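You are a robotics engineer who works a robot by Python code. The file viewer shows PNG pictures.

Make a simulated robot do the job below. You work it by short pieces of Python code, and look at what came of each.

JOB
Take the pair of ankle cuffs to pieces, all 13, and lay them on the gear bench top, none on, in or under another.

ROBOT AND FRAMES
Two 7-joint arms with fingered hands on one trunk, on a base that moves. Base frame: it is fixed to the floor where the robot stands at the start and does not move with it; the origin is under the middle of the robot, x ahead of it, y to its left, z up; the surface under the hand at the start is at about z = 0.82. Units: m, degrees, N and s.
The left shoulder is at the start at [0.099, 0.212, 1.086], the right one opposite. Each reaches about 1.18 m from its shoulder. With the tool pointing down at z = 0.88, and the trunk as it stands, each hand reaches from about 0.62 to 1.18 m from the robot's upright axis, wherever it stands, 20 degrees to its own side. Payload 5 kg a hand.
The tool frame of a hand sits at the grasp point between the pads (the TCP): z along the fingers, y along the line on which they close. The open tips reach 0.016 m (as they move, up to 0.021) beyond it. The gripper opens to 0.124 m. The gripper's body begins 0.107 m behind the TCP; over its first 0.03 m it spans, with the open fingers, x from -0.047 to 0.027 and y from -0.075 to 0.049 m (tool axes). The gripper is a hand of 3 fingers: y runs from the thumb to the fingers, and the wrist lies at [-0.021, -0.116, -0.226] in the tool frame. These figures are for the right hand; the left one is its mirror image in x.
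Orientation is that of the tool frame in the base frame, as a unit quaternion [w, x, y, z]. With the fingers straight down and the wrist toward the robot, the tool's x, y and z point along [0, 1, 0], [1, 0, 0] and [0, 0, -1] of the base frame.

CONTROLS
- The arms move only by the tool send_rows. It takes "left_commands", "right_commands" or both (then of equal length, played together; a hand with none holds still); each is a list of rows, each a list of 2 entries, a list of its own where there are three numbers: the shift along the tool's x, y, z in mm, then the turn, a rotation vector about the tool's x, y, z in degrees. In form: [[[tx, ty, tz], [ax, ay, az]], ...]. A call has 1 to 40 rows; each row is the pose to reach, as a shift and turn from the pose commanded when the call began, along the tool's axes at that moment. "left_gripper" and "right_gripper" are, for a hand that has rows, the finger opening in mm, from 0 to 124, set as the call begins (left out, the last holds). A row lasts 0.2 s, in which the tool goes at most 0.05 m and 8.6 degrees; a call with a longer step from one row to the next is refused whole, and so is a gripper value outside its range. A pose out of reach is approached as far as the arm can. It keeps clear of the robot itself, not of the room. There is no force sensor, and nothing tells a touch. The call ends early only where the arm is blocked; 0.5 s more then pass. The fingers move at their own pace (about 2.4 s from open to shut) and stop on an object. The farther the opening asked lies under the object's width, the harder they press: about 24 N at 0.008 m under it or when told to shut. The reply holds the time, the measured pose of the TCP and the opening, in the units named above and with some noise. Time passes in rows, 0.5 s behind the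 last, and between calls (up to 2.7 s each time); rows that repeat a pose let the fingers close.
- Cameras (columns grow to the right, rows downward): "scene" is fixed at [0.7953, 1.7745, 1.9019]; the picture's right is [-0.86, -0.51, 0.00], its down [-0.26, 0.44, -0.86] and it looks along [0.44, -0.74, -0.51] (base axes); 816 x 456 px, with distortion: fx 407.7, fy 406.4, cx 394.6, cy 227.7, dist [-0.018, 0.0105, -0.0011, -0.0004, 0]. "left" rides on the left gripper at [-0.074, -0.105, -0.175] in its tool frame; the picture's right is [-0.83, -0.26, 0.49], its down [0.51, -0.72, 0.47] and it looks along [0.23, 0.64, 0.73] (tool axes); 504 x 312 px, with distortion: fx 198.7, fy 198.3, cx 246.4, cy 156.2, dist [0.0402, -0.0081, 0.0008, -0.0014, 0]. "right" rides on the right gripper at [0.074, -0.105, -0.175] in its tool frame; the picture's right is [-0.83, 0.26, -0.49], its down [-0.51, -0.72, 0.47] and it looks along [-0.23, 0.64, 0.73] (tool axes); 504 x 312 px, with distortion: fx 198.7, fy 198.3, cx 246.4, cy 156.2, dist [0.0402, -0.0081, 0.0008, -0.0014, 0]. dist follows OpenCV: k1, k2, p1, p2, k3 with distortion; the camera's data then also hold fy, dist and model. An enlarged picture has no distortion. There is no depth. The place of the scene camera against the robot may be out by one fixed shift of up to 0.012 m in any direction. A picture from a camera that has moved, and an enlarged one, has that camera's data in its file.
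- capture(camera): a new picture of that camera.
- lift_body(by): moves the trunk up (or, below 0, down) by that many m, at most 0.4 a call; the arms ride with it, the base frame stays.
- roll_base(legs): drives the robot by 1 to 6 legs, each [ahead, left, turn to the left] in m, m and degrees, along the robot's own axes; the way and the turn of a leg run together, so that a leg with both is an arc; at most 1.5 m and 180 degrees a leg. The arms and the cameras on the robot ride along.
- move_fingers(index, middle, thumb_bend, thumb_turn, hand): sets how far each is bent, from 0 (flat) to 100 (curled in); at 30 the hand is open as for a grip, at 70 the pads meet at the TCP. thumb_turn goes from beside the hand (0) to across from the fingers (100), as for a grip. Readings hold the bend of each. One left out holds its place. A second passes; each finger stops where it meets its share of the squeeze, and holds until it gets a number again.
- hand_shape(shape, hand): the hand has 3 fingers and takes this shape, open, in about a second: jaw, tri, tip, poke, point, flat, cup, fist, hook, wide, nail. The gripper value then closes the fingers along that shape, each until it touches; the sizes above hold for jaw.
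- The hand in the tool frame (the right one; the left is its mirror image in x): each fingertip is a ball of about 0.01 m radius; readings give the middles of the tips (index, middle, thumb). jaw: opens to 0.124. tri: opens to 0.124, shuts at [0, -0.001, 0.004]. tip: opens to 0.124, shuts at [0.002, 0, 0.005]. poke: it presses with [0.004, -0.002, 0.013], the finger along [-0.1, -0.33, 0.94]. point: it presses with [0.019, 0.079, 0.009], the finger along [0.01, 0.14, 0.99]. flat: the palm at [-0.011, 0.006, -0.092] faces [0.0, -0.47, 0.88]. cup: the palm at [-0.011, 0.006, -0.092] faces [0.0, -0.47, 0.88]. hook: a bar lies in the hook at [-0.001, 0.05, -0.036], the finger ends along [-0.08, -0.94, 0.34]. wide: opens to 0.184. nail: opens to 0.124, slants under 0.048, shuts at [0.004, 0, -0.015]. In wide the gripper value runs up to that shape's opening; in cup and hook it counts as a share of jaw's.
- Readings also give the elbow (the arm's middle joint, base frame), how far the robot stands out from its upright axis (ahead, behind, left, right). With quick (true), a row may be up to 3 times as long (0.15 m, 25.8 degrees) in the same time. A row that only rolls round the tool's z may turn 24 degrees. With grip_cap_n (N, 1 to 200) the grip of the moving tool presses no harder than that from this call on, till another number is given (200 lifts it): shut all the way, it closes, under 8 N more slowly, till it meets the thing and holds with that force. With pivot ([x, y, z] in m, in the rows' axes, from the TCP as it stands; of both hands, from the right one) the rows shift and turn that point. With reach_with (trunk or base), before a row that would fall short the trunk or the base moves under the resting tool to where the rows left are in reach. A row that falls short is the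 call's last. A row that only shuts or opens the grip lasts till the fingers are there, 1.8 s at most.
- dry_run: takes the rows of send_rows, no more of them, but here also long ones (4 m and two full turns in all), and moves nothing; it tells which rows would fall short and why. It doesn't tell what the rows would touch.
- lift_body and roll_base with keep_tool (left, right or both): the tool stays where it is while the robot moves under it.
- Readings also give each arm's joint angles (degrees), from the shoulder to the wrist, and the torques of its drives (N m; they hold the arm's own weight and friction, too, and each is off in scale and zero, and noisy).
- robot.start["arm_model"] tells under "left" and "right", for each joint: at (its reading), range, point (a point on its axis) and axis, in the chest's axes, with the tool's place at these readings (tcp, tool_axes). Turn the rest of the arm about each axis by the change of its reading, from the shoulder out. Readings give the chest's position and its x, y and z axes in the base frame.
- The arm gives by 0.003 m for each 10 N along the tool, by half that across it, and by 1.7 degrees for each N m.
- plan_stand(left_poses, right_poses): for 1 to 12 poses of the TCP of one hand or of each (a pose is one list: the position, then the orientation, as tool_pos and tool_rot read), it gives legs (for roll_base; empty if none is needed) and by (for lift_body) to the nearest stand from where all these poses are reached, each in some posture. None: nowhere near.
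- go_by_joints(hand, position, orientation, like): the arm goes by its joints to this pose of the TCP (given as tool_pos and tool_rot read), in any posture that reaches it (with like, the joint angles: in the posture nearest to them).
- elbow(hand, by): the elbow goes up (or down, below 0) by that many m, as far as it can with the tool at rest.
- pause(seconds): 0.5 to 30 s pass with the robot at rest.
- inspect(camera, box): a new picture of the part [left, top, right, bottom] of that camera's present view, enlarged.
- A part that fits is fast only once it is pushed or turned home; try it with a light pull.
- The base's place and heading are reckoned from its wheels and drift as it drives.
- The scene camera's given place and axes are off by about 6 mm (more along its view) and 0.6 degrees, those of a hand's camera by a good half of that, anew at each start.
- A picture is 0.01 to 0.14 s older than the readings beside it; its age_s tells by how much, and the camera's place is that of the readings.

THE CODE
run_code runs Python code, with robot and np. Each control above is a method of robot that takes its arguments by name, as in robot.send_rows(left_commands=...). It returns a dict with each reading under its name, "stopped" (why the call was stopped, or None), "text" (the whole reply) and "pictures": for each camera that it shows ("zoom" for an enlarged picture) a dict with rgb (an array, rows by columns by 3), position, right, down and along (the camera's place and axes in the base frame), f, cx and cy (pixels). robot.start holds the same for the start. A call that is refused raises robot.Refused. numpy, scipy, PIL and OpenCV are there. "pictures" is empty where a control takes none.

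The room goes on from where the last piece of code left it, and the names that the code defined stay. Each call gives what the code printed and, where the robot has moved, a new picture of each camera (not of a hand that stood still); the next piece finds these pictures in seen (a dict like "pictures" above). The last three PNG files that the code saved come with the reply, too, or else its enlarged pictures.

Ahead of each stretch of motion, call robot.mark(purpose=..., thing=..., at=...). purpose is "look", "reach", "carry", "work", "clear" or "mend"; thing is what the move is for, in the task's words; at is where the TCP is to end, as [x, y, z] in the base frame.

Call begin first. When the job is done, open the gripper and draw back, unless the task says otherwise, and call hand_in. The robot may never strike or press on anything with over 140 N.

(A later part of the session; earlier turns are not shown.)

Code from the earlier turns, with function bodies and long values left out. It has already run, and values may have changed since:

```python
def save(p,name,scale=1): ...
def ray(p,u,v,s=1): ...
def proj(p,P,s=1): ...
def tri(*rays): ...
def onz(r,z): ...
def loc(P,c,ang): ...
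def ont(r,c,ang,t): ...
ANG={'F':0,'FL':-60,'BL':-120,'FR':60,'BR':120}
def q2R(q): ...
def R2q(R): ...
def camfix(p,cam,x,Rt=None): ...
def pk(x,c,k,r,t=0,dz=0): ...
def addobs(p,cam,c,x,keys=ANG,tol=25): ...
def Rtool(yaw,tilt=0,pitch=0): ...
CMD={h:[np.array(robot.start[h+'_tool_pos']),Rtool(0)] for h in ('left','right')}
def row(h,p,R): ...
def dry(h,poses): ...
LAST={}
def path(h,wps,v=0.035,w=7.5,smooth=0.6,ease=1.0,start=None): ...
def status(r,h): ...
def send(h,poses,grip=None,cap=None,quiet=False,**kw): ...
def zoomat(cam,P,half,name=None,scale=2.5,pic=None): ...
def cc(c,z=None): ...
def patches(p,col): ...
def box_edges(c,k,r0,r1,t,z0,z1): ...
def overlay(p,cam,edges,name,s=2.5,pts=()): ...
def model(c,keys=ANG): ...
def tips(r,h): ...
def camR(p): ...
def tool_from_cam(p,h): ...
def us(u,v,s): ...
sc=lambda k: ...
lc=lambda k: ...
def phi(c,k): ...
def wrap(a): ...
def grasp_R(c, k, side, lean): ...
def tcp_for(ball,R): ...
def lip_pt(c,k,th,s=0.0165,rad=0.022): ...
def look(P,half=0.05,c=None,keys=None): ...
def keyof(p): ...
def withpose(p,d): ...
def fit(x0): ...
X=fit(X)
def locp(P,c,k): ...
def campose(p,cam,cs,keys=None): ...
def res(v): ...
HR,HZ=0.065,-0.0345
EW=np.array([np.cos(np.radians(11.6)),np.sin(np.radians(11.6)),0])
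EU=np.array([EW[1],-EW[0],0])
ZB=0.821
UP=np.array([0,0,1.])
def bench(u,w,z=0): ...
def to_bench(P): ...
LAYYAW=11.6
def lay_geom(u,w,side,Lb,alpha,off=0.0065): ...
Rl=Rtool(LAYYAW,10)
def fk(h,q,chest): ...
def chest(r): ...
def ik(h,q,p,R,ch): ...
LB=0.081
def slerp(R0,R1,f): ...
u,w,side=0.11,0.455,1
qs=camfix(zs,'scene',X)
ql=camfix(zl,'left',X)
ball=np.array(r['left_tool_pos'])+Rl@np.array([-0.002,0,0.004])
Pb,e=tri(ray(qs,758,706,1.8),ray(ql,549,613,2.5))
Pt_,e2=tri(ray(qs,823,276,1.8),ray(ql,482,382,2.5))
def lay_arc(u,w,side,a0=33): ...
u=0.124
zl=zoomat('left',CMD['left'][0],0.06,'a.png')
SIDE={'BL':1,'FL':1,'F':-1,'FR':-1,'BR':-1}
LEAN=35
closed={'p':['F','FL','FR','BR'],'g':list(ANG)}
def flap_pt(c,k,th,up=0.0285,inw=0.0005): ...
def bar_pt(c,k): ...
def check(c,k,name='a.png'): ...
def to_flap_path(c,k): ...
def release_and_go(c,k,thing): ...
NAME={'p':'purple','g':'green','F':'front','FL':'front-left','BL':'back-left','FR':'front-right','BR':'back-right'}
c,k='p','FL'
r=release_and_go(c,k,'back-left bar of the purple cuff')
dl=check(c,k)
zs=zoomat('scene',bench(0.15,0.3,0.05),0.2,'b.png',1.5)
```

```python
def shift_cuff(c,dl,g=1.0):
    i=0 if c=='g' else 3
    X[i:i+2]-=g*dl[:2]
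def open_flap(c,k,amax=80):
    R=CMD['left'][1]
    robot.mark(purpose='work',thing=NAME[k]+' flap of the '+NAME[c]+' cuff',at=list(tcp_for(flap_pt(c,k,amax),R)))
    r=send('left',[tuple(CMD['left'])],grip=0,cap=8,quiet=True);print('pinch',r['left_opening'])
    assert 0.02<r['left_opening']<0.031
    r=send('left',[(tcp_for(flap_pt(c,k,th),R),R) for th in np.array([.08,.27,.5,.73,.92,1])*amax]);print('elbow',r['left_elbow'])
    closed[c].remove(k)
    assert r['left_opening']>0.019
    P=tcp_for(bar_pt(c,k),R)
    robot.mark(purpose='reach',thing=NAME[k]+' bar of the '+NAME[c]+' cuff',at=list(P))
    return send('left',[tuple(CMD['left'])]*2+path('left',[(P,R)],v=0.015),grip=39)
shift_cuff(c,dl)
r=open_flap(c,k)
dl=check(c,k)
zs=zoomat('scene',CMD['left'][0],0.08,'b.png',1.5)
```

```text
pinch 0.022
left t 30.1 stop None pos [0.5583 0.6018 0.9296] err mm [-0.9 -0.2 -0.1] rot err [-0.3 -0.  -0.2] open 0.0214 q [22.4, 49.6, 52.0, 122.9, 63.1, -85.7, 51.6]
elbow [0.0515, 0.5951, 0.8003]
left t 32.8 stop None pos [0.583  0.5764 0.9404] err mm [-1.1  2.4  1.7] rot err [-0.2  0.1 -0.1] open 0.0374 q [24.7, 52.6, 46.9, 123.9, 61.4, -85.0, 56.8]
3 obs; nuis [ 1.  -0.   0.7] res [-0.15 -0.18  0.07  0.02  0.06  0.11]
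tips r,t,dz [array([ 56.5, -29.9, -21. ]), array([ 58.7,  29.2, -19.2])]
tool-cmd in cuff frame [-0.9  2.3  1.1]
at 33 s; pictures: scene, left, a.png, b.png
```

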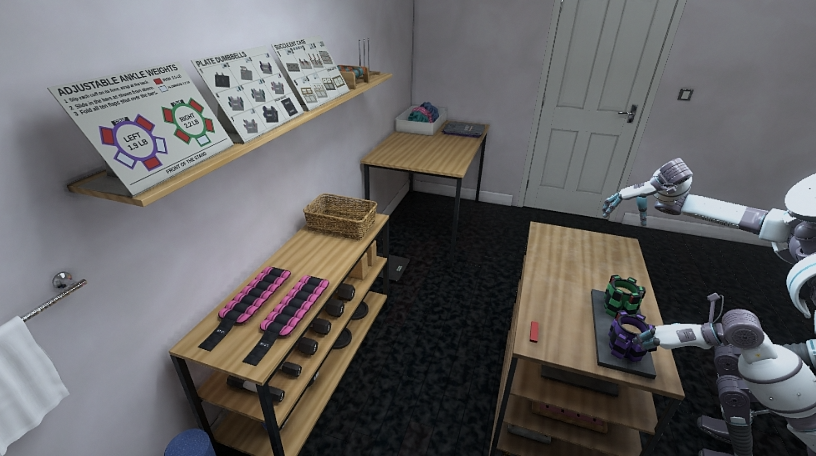

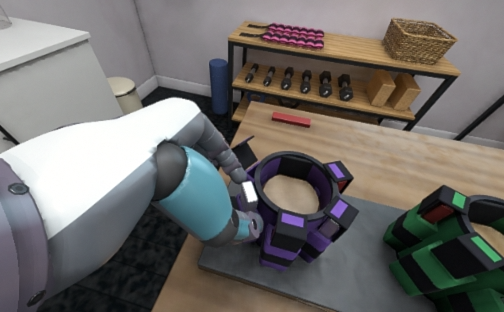

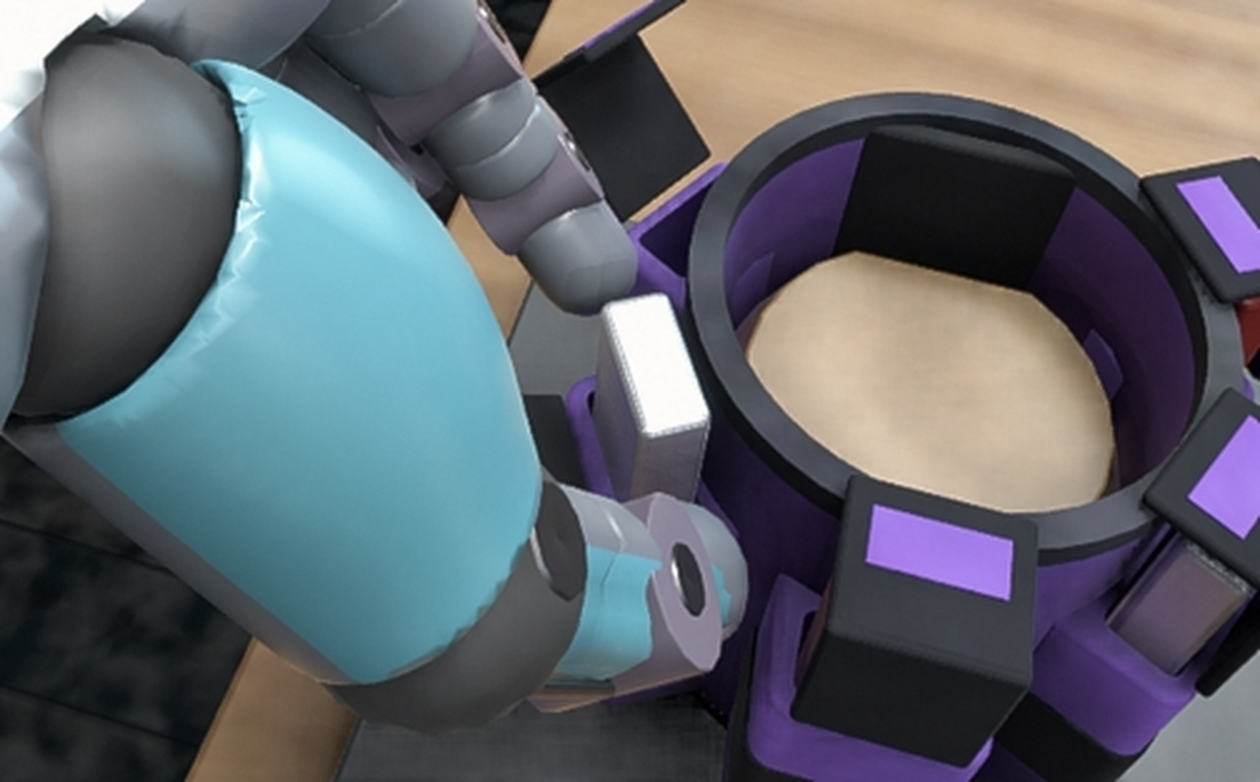

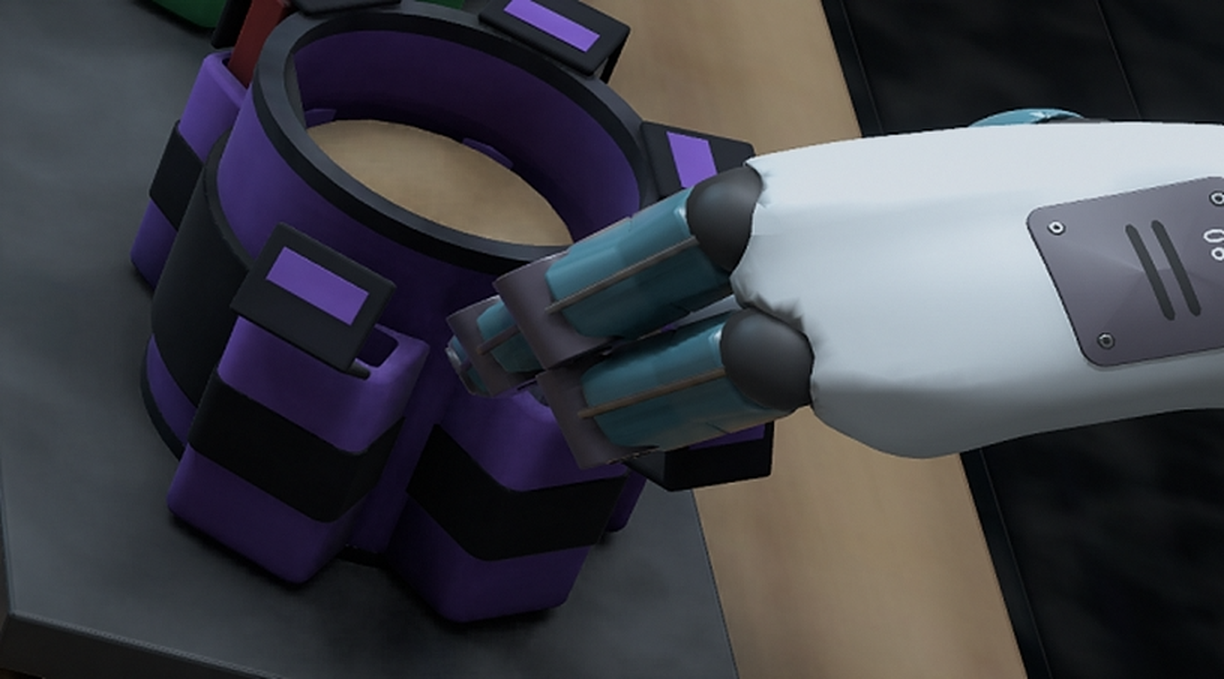

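```python
def clearance(h,poses,r=None,q=None,verbose=True):
    r=r or LAST['r'];ch=chest(r);q=r[h+'_joint angles'] if q is None else q;best=(9,)
    sx=1 if h=='left' else -1
    for i,(p,R) in enumerate(poses):
        q=ik(h,q,p,R,ch);pts=fk(h,q,ch)[2]
        S=[('fore',pts[3]+(pts[5]-pts[3])*f,0.075 if f<.75 else 0.055) for f in np.linspace(0,1,9)]
        S+=[('cam',p+R@np.array([-0.074*sx,-0.105,-0.18]),0.025),('palm',p+R@np.array([0.01*sx,-0.06,-0.135]),0.04),('palm2',p+R@np.array([0.008*sx,0.01,-0.11]),0.035)]
        for n,P,rad in S:
            ds=[]
            for c_ in 'pg':
                dd=P-cc(c_);ds.append(np.hypot(max(0,np.hypot(*dd[:2])-0.09),max(0,dd[2]-0.004))-rad)
            b=to_bench(P);ds.append(np.linalg.norm([max(0,-b[0],b[0]-0.965),max(0,-b[1],b[1]-0.516),max(0,b[2])])-rad)
            if min(ds)<best[0]: best=(round(min(ds),3),n,int(np.argmin(ds)),i)
    if verbose: print('clearance',best,'end q',np.round(q),'elbow',pts[3])
    return best,q
def carry_path(c,k,u,w,start=None):
    side=SIDE[k];P0,R0=start or CMD['left'];Rl=Rtool(LAYYAW,10*side)
    arc=lay_arc(u,w,side);Pt=arc[0][0]
    top=P0+UP*0.118
    mid=top*0.4+Pt*0.6;mid[2]=top[2]
    if to_bench(mid)[1]<0.27:
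        f=(0.27-to_bench(top)[1])/(to_bench(Pt)[1]-to_bench(top)[1]);mid=top+(Pt-top)*min(f,0.9);mid[2]=top[2]
    return path('left',[(P0+UP*0.015,R0,0.014),(P0+UP*0.085,R0,0.03),(top,R0,0.03),(mid,slerp(R0,Rl,0.72)),(Pt+UP*0.04,Rl)]+[(arc[0][0],arc[0][1],0.022)]+arc[1:],v=0.04,w=8,smooth=0.5,ease=1.5,start=(P0,R0))
pth=carry_path(c,k,0.124,0.39);print(len(pth));clearance('left',pth);print(dry('left',pth))
```

```text
22
clearance (np.float64(0.043), 'palm', 0, 21) end q [-14. 127.  26.  89.  77. -39.  51.] elbow [0.3487 0.5857 1.2521]
every row is in reach
left fingertips at the last pose, as now bent (base frame): [[0.879, 0.555, 0.83], [0.846, 0.551, 0.895], [0.82, 0.544, 0.832]]
at 33 s; pictures: scene
```

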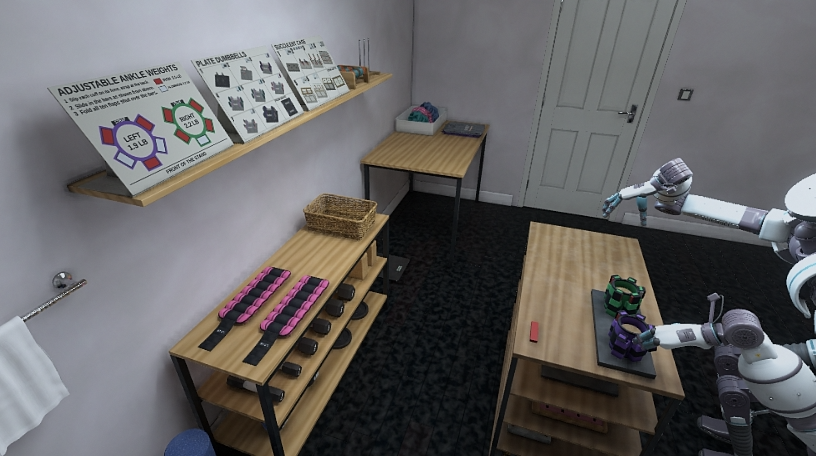

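```python
def take_bar(c,k,u,w,dl):
    P,R=CMD['left'];corr=-np.r_[dl[:2],0]
    rows=[(P+corr,R)]*4 if np.linalg.norm(corr)>0.0018 else [(P,R)]
    pth=carry_path(c,k,u,w,start=rows[-1])
    b,_=clearance('left',pth);t=dry('left',pth).split('\n')[0];print(t)
    assert b[0]>0.008 and t.startswith('every')
    r=send('left',rows,grip=0,cap=20,quiet=True);print('pinch',r['left_opening'],r['left_fingertips'])
    assert 0.018<r['left_opening']<0.027
    robot.mark(purpose='carry',thing=NAME[k]+' bar of the '+NAME[c]+' cuff',at=list(pth[-1][0]))
    r=send('left',pth);print('elbow',r['left_elbow'],r['left_fingertips'])
    zoomat('scene',bench(0.25,0.3,0.04),0.2,'b.png',1.6)
    zoomat('left',CMD['left'][0],0.08,'a.png',1.6)
    return r
r=take_bar(c,k,0.124,0.395,dl)
```

```text
clearance (np.float64(0.043), 'palm2', 0, 0) end q [-14. 127.  26.  88.  77. -38.  50.] elbow [0.3531 0.5826 1.2526]
every row is in reach
pinch 0.0202 [[-0.0032, 0.0181, 0.0045], [0.0127, -0.0039, -0.0625], [0.0001, -0.022, 0.0029]]
left t 39.2 stop None pos [0.8572 0.5498 0.8375] err mm [ 1.3 -0.6  1.4] rot err [-0.1 -0.1  0. ] open 0.0165 q [-15.7, 126.0, 28.1, 87.9, 76.0, -39.5, 49.7]
elbow [0.3487, 0.5889, 1.2443] [[-0.0036, 0.0149, 0.0044], [0.0135, -0.0028, -0.0706], [-0.0009, -0.0188, 0.0028]]
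at 39 s; pictures: scene, left, b.png, a.png
```

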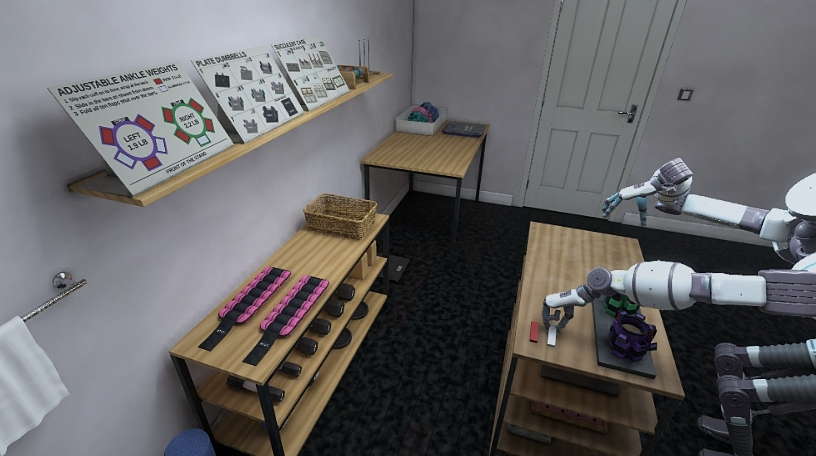

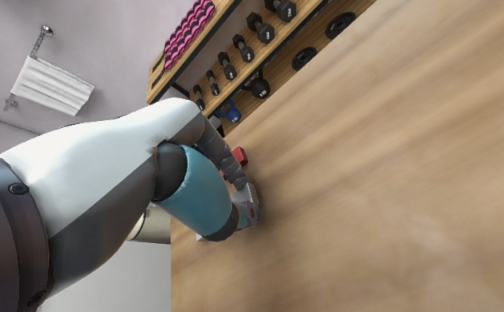

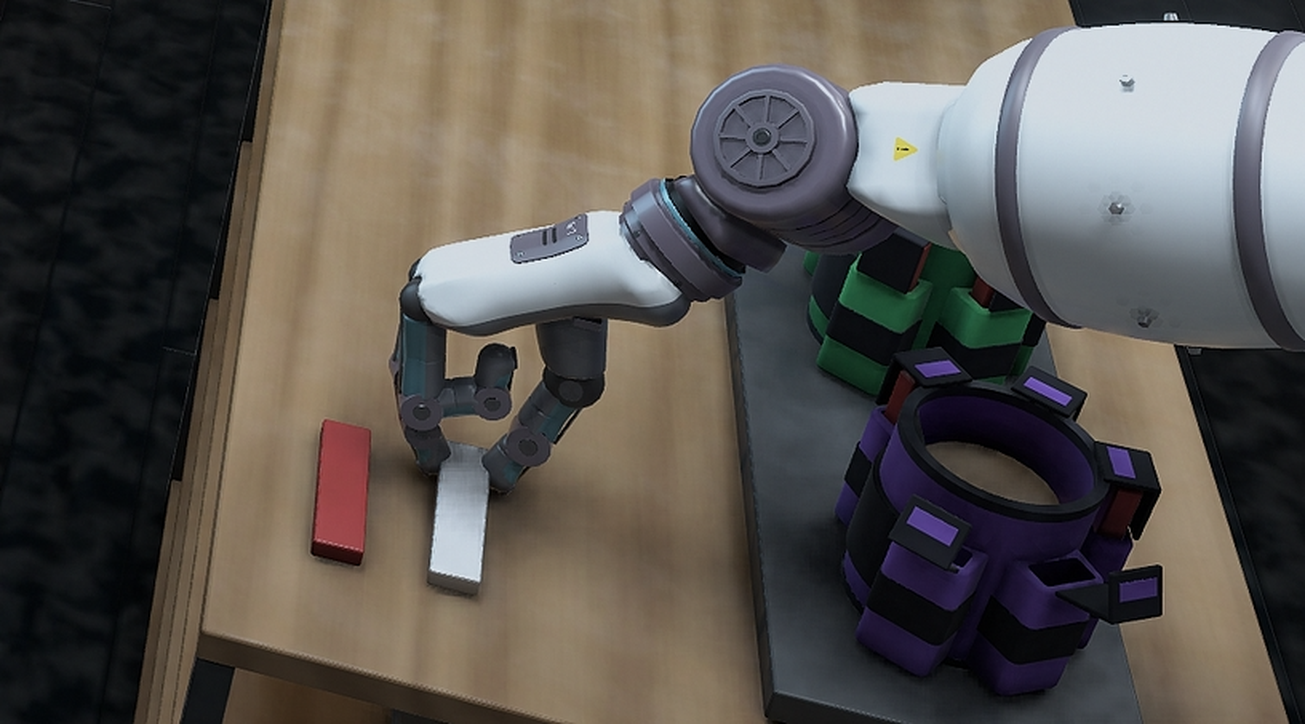

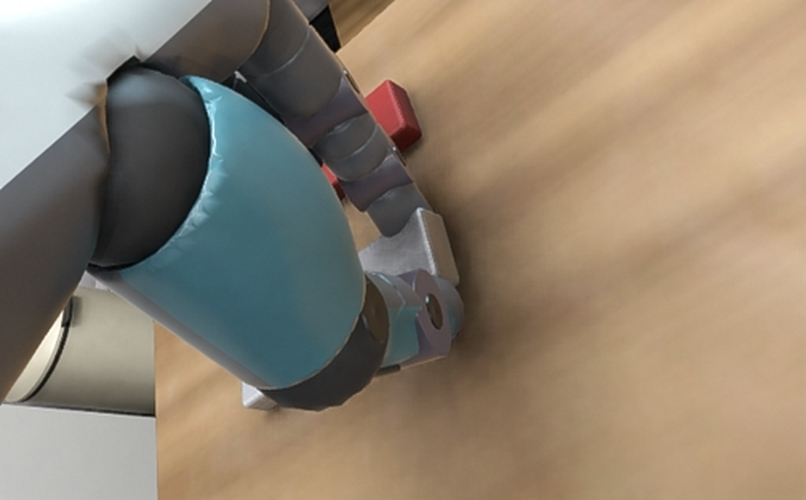

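```python
def release_and_go(c,k,thing):
    pth=to_flap_path(c,k)
    b,_=clearance('left',pth);t=dry('left',pth).split('\n')[0];print(t,len(pth))
    assert b[0]>0.008 and t.startswith('every')
    robot.mark(purpose='clear',thing=thing,at=list(CMD['left'][0]+UP*0.06))
    send('left',[tuple(CMD['left'])],grip=35,quiet=True)
    robot.mark(purpose='reach',thing=NAME[k]+' flap of the '+NAME[c]+' cuff',at=list(pth[-1][0]))
    return send('left',pth,grip=42)
c,k='p','F'
r=release_and_go(c,k,'front-left bar of the purple cuff')
dl=check(c,k)
zs=zoomat('scene',bench(0.2,0.27,0.05),0.2,'b.png',1.5)
```

```text
clearance (np.float64(0.049), 'palm', 0, 0) end q [ 21.  62.  46. 121. 100. -83. -72.] elbow [0.0715 0.6462 0.8871]
every row is in reach 18
left t 45.5 stop None pos [0.5575 0.5169 0.9531] err mm [-0.8  0.  -0.8] rot err [-0.2  0.1 -0. ] open 0.043 q [20.9, 62.1, 46.9, 121.0, 100.3, -82.8, -72.4]
1 obs; nuis [0.8 0.9 0.9] res [-0.01  0.02]
tips r,t,dz [array([64. , 28.8, -6.9]), array([ 63.2, -33.7,  -4.6])]
tool-cmd in cuff frame [0.1 1.5 0.2]
at 46 s; pictures: scene, left, a.png, b.png
```

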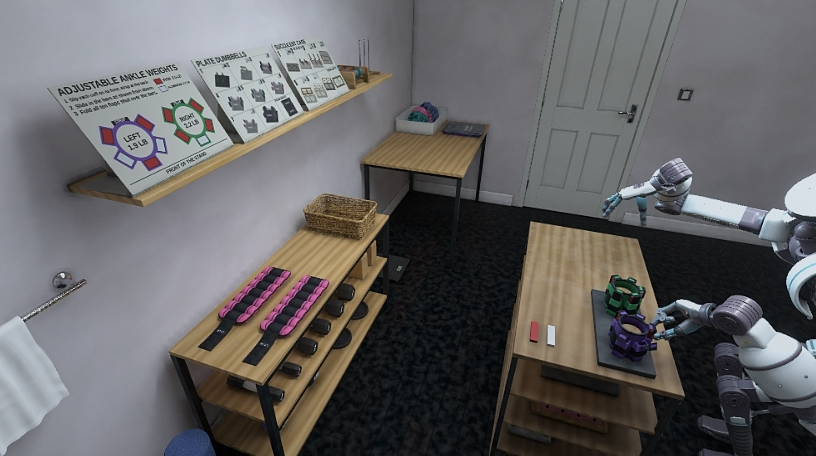

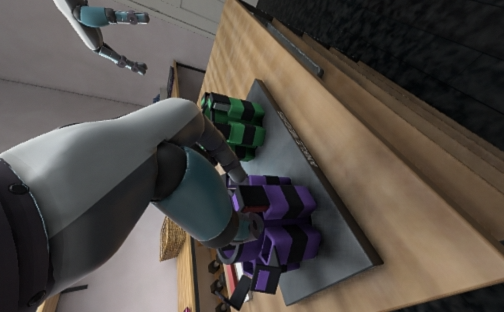

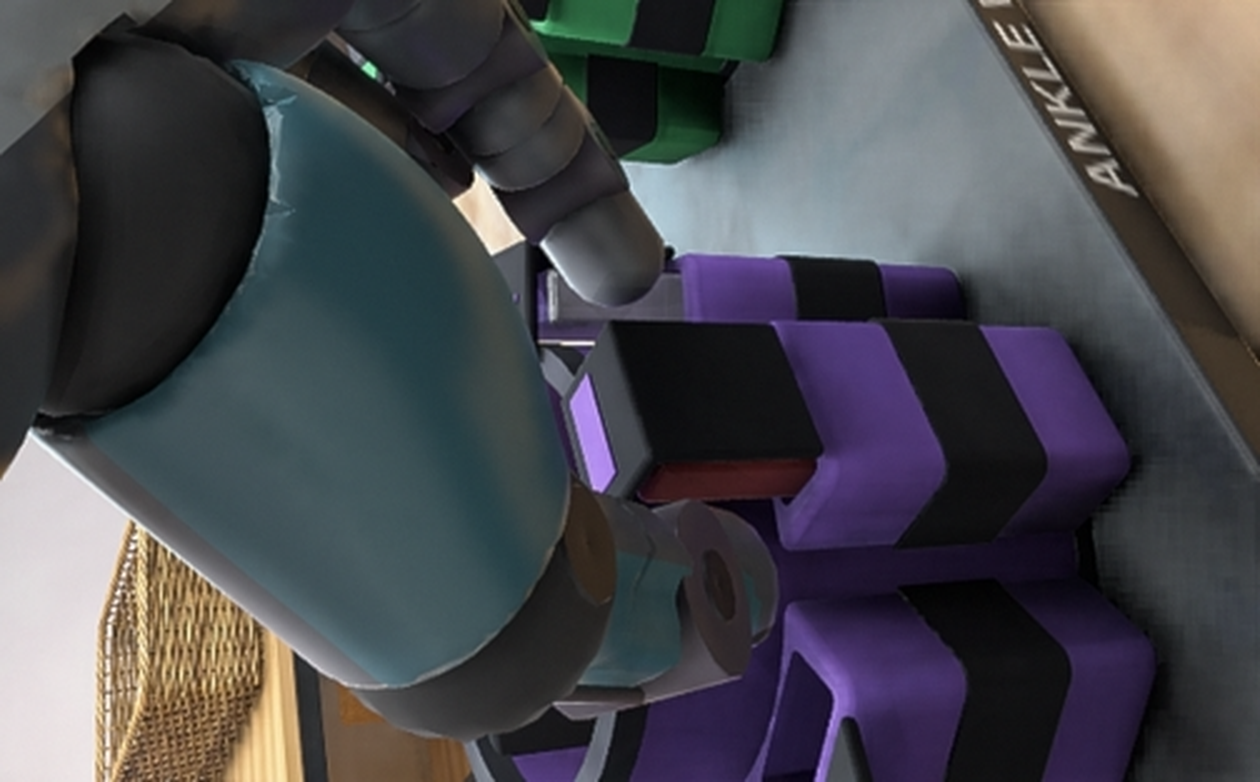

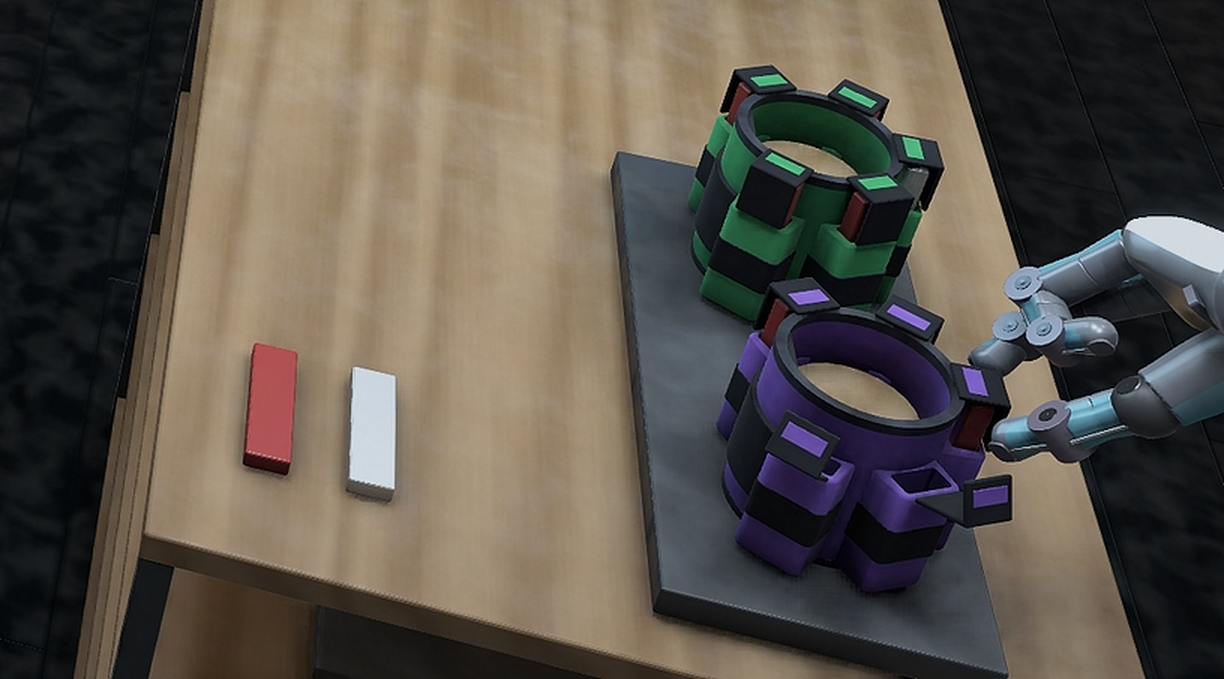

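```python
def check(c,k,what='bar'):
    zs=zoomat('scene',cc(c),0.085);q=camfix(zs,'scene',X);ps=patches(zs,c);D=[]
    for kk in closed[c]:
        P=pk(X,c,kk,X[7]);uv=proj(q,P)[0]
        for a,n in ps:
            if np.linalg.norm(a-uv)<12 and n>200: D.append(onz(ray(q,*a),X[6])-P)
    print('cuff shift by scene',np.round(np.array(D)*1000,1).tolist())
    if D: shift_cuff(c,-np.median(D,0))
    zl=zoomat('left',CMD['left'][0],0.06)
    tp,tR=tool_from_cam(zl,'left');tp=(tp+np.array(LAST['r']['left_tool_pos']))/2
    T=[tp+tR@np.array(LAST['r']['left_fingertips'][i]) for i in (0,2)]
    print('tips r,t,dz',[np.round(locp(t,c,k),1) for t in T])
    R=CMD['left'][1];want=tcp_for(bar_pt(c,k) if what=='bar' else flap_pt(c,k,0),R)
    dl=tp-want;print('tool - wanted',np.round(dl*1000,1))
    E=[('cyan',box_edges(c,k,0.0485,0.0595,0.012,-0.038,-0.0065))] if what=='bar' else [('yellow',box_edges(c,k,0.0418,0.0658,0.0137,-0.034,0))]
    overlay(zl,'left',E,'a.png',2.2);overlay(zs,'scene',E,'b.png',1.4,[(t,0.009) for t in T])
    return dl
r=open_flap(c,k)
dl=check(c,k)
```

```text
pinch 0.0229
left t 49.1 stop None pos [0.5288 0.5103 0.9306] err mm [-1.6 -0.9 -0.2] rot err [-0.1  0.3 -0. ] open 0.0232 q [18.4, 57.1, 50.1, 124.7, 98.9, -85.0, -72.9]
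elbow [0.0509, 0.6278, 0.8526]
left t 51.7 stop None pos [0.5646 0.5168 0.9391] err mm [-2.6 -1.9 -0.8] rot err [-0. -0.  0.] open 0.0406 q [21.3, 62.0, 44.6, 120.2, 99.3, -81.6, -73.2]
cuff shift by scene [[0.3, -1.1, 0.0], [0.2, -0.4, 0.0]]
tips r,t,dz [array([ 57.2,  30.4, -21.4]), array([ 56. , -28.3, -20. ])]
tool - wanted [-1.5 -1.2 -0.8]
at 52 s; pictures: scene, left, a.png, b.png
```

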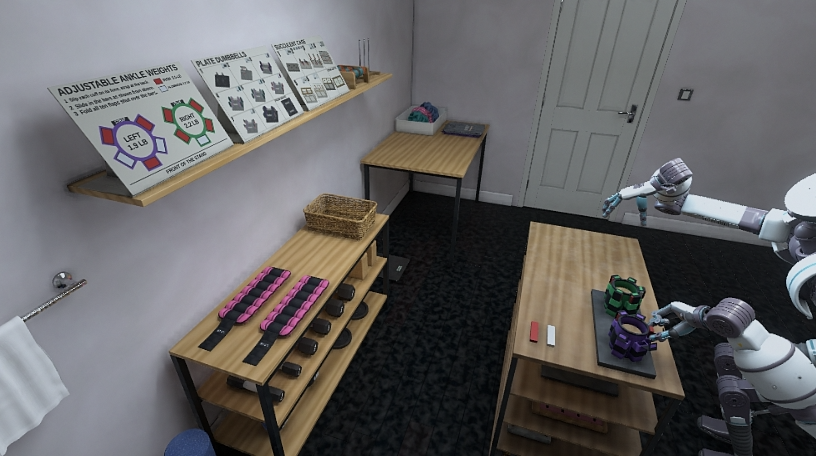

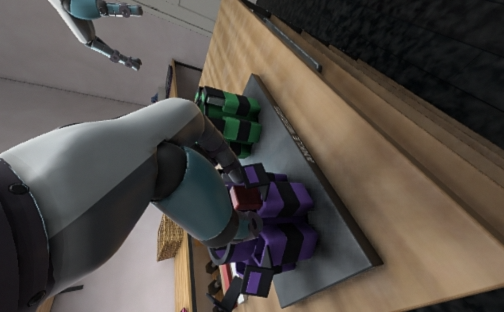

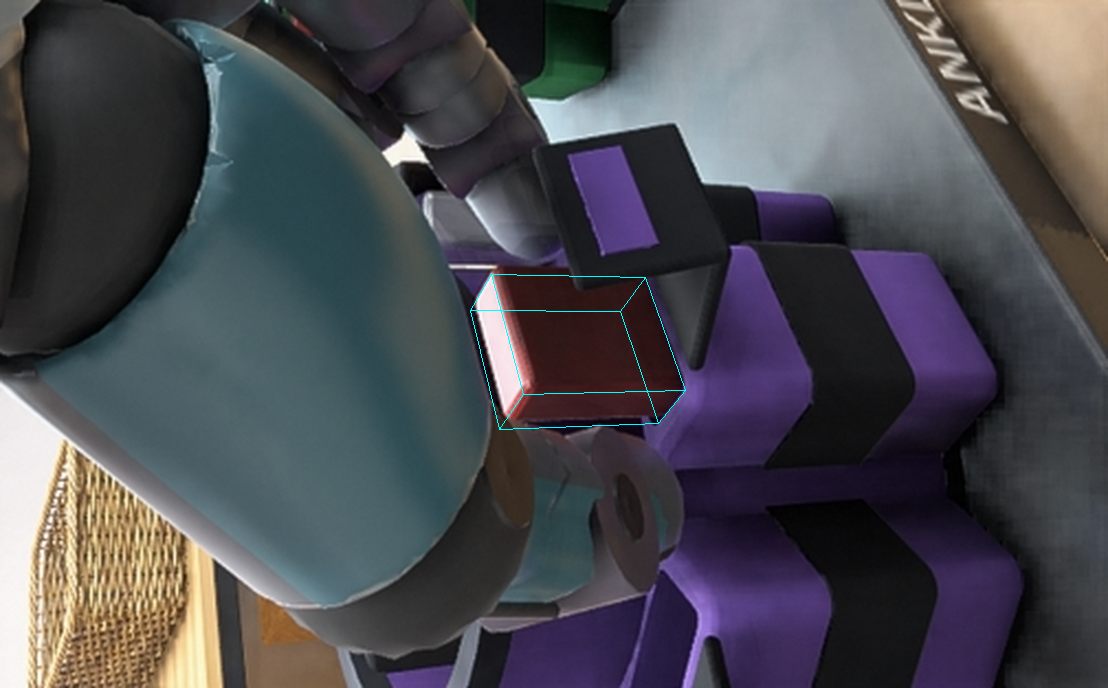

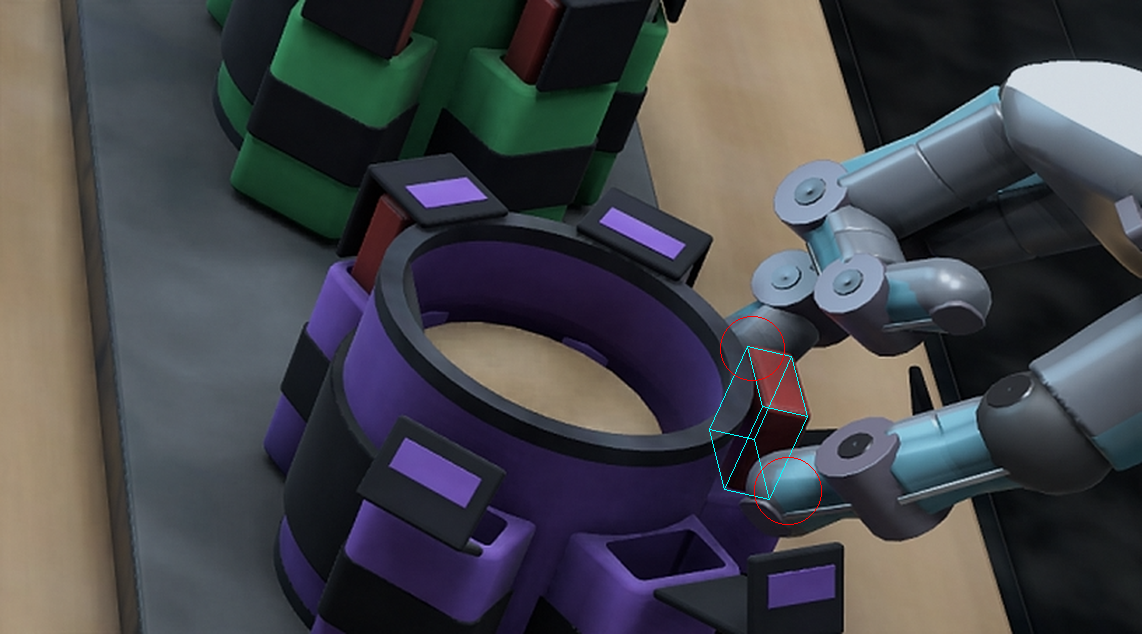

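```python
def bar_pt(c,k): return pk(X,c,k,0.054,0,-0.020)
dl=dl+ (pk(X,c,k,0.001)-pk(X,c,k,0))
r=take_bar(c,k,0.25,0.455,dl)
```

```text
clearance (np.float64(0.047), 'palm2', 0, 0) end q [-23. 131.  31.  75. 112. -27.  29.] elbow [0.3941 0.5613 1.2254]
every row is in reach
pinch 0.0247 [[-0.0032, 0.0244, 0.0055], [0.0126, -0.0045, -0.057], [0.0003, -0.0213, 0.0041]]
left t 58.8 stop None pos [0.9252 0.4993 0.8374] err mm [-2.3 -0.8  1.6] rot err [-0.  -0.2  0.3] open 0.0214 q [-23.3, 129.6, 33.0, 75.2, 110.0, -28.0, 30.2]
elbow [0.3905, 0.5692, 1.218] [[-0.0019, 0.0215, 0.0058], [0.0137, -0.0017, -0.0705], [-0.0005, -0.0181, 0.0033]]
at 59 s; pictures: scene, left, b.png, a.png
```

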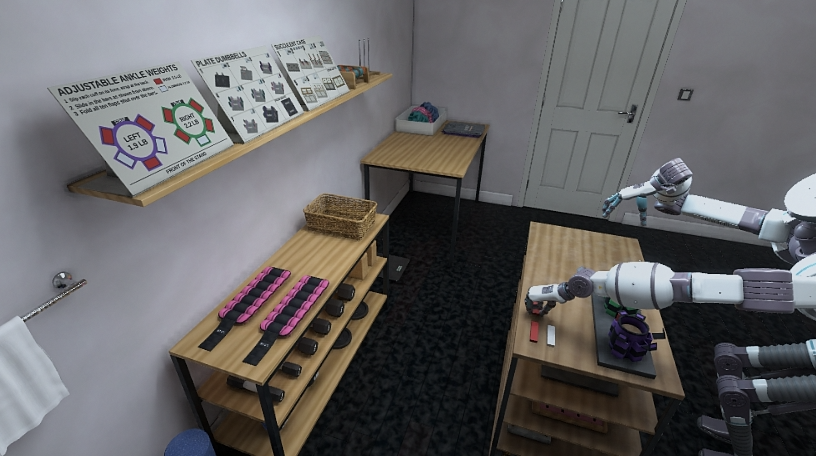

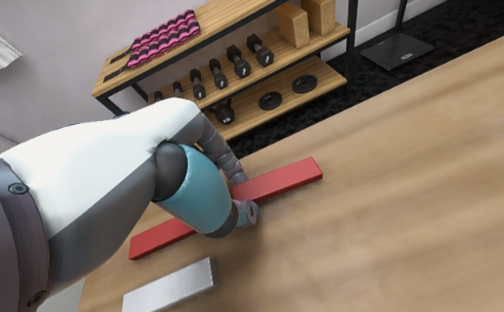

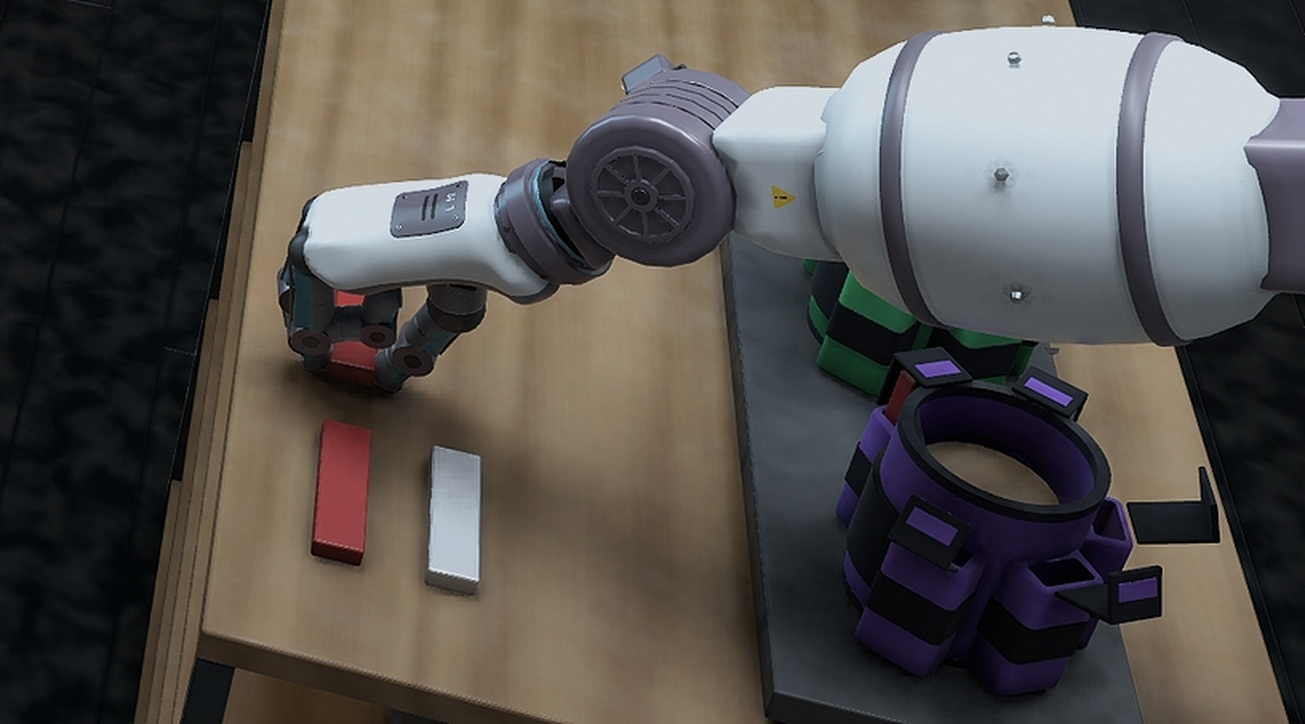

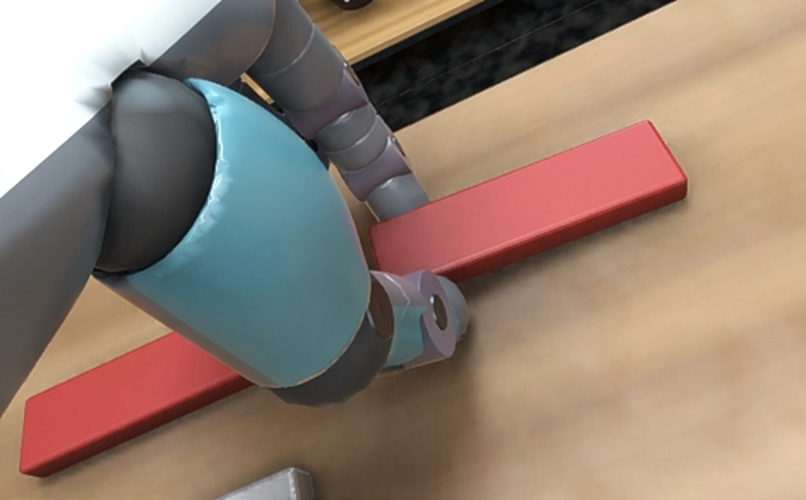

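```python
c,k='p','FR'
r=release_and_go(c,k,'front bar of the purple cuff')
dl=check(c,k,'flap')
```

```text
clearance (np.float64(0.056), 'palm2', 1, 15) end q [ 41. 116.  -8. 137.  53. -54.  37.] elbow [0.118  0.6434 1.2947]
every row is in reach 16
left t 64.0 stop None pos [0.6015 0.4665 0.9541] err mm [-0.9 -0.3  0.2] rot err [ 0.   0.3 -0.1] open 0.0406 q [40.2, 117.4, -7.9, 136.7, 52.6, -53.2, 38.6]
cuff shift by scene [[-0.0, -0.3, 0.0], [-0.0, 0.4, 0.0]]
tips r,t,dz [array([64.6, 30.2, -5.6]), array([ 64.2, -33. ,  -4.6])]
tool - wanted [-0.4  0.1  0.8]
at 64 s; pictures: scene, left, a.png, b.png
```

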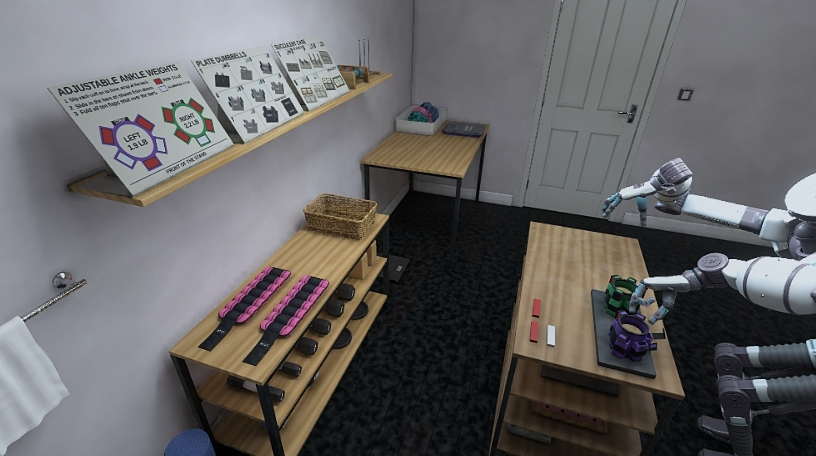

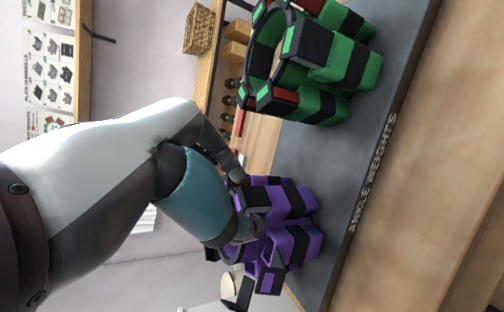

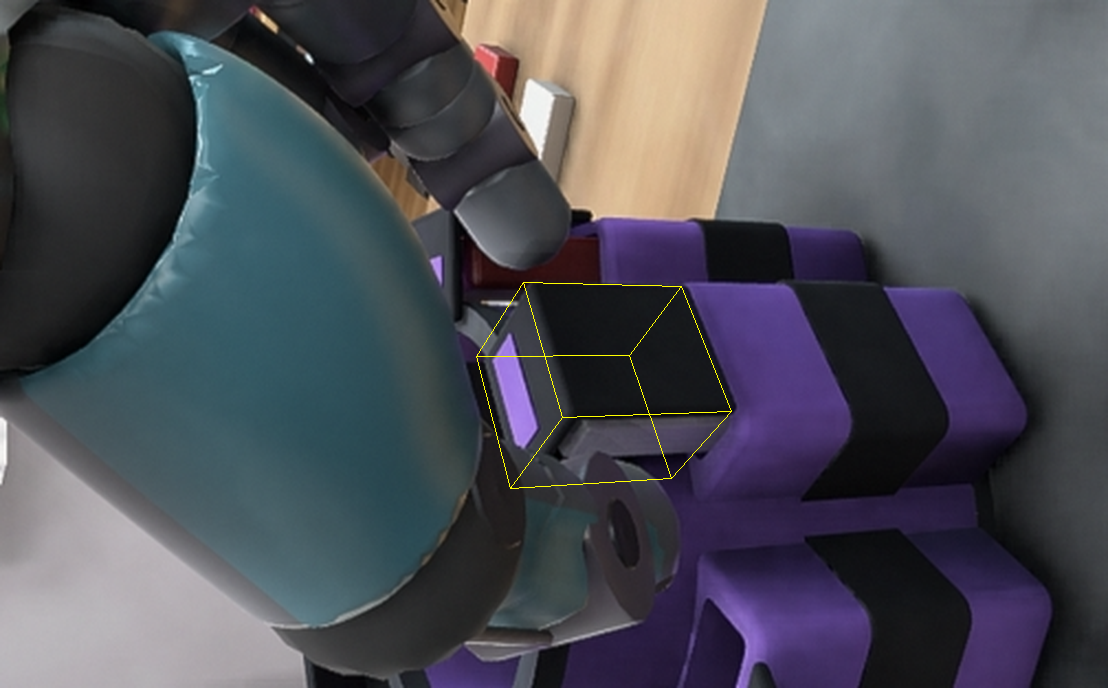

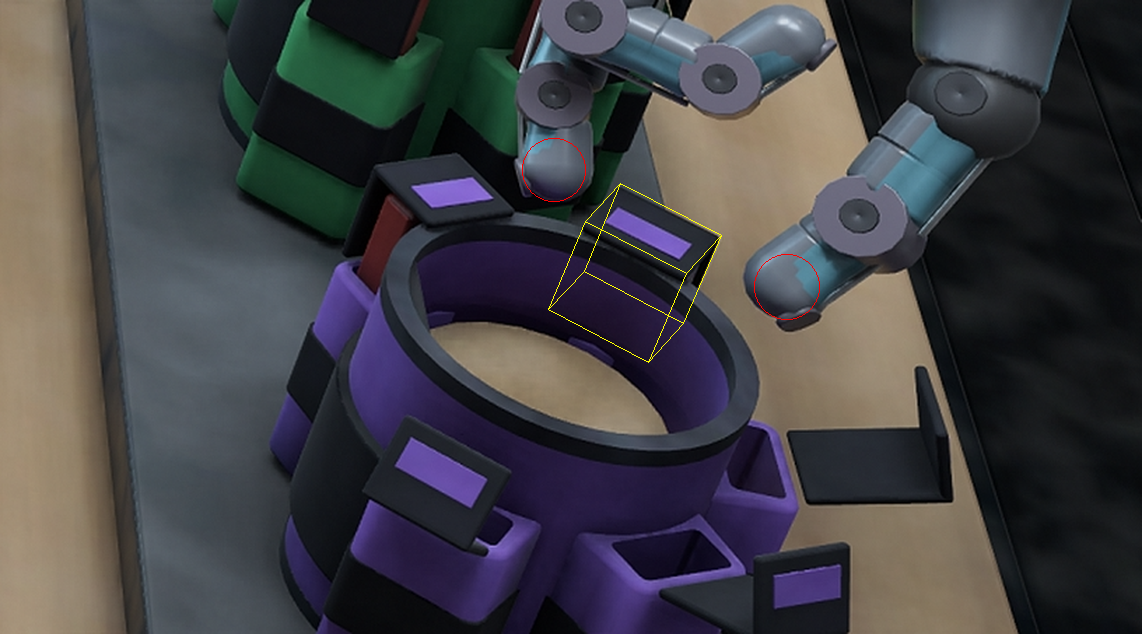

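```python
r=open_flap(c,k,72)
dl=check(c,k)
```

```text
pinch 0.0207
left t 67.1 stop None pos [0.5923 0.4405 0.9347] err mm [-1.4 -0.3  0. ] rot err [-0.1  0.4 -0.2] open 0.0225 q [35.1, 115.9, -3.7, 139.8, 48.8, -57.4, 43.3]
elbow [0.1408, 0.6425, 1.291]
left t 69.7 stop None pos [0.6052 0.4758 0.9402] err mm [-0.5 -1.   0.3] rot err [ 0.1  0.  -0.2] open 0.0378 q [39.8, 115.8, -9.5, 136.0, 50.4, -52.8, 38.4]
cuff shift by scene [[-0.8, -0.7, 0.0]]
tips r,t,dz [array([ 52.3,  31.1, -20.2]), array([ 52.9, -30.4, -18.6])]
tool - wanted [0.9 0.1 0.6]
at 70 s; pictures: scene, left, a.png, b.png
```

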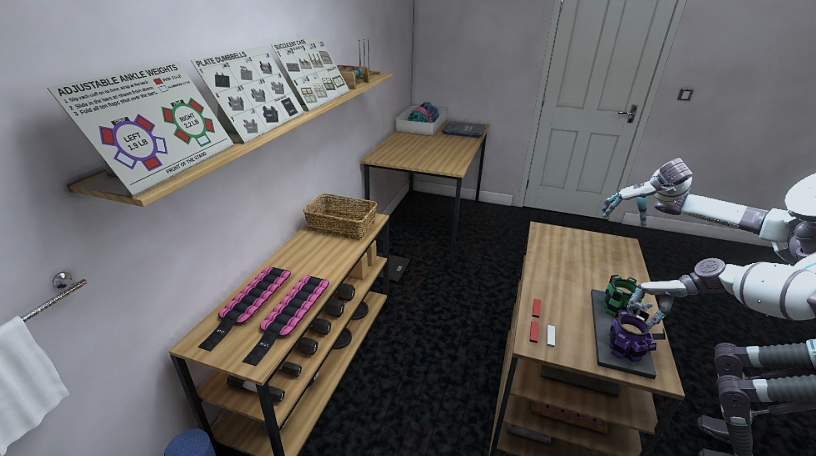

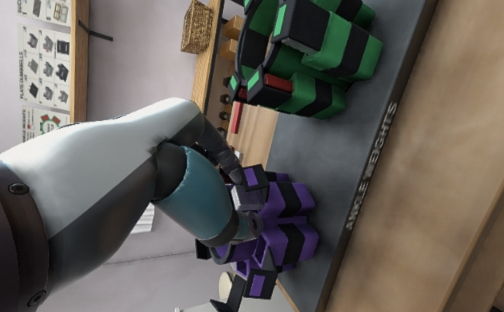

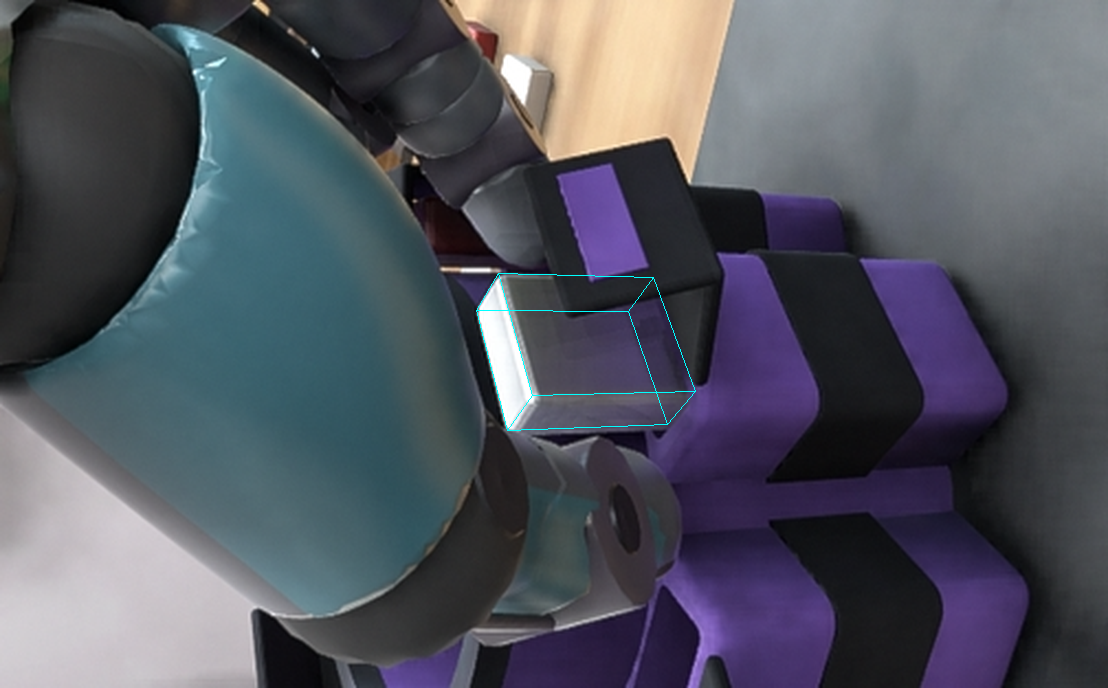

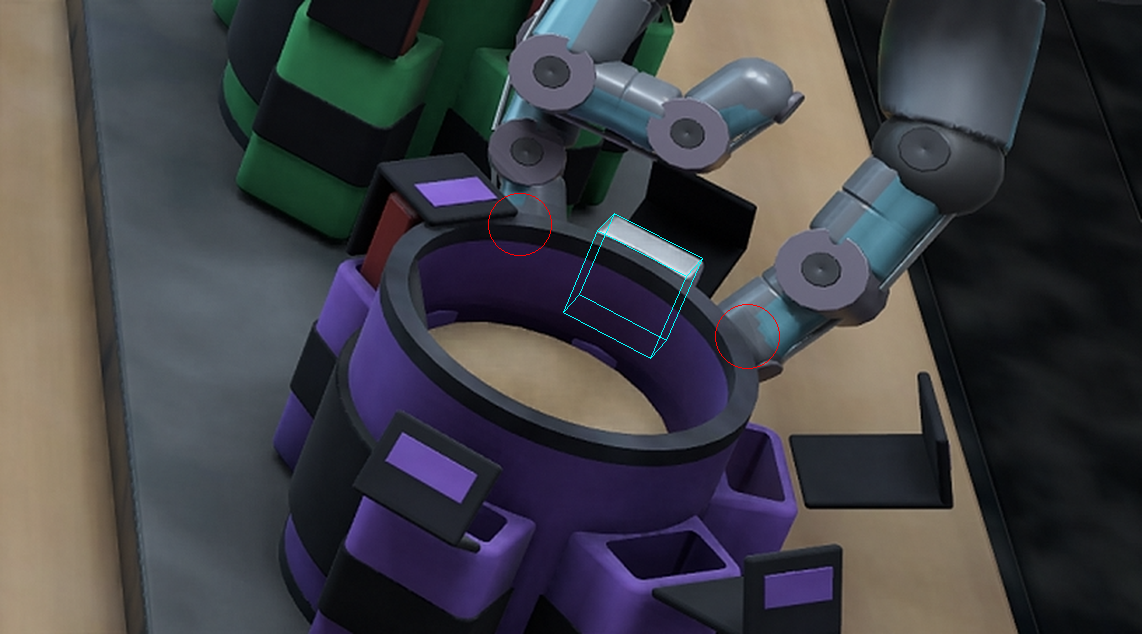

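```python
def take_bar(c,k,u,w,dl):
    P,R=CMD['left'];corr=-np.r_[dl[:2],0]
    rows=[(P+corr,R)]*6 if np.linalg.norm(corr)>0.0018 else [(P,R)]
    pth=carry_path(c,k,u,w,start=rows[-1])
    b,_=clearance('left',pth);t=dry('left',pth).split('\n')[0];print(t)
    assert b[0]>0.008 and t.startswith('every')
    r=send('left',rows,grip=0,cap=20,quiet=True);print('pinch',r['left_opening'],r['left_fingertips'])
    assert 0.018<r['left_opening']<0.027
    robot.mark(purpose='carry',thing=NAME[k]+' bar of the '+NAME[c]+' cuff',at=list(pth[-1][0]))
    r=send('left',pth);print('elbow',r['left_elbow'],r['left_fingertips'])
    zoomat('scene',bench(0.28,0.3,0.04),0.2,'b.png',1.5)
    return r
r=take_bar(c,k,0.25,0.395,dl)
```

```text
clearance (np.float64(0.044), 'fore', 0, 21) end q [-14. 128.  22.  87. 102. -24.  42.] elbow [0.3542 0.5794 1.2588]
every row is in reach
pinch 0.0208 [[-0.0034, 0.0195, 0.0048], [0.0127, -0.004, -0.0639], [0.0005, -0.0211, 0.0023]]
left t 76.0 stop None pos [0.869  0.4873 0.8361] err mm [ 0.3 -0.7  0.3] rot err [-0.1  0.1  0. ] open 0.0187 q [-13.7, 128.1, 22.2, 87.2, 101.0, -23.7, 42.1]
elbow [0.3529, 0.5809, 1.2575] [[-0.0028, 0.0165, 0.0047], [0.0128, -0.0034, -0.0709], [-0.0007, -0.0176, 0.0031]]
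at 76 s; pictures: scene, left, b.png
```

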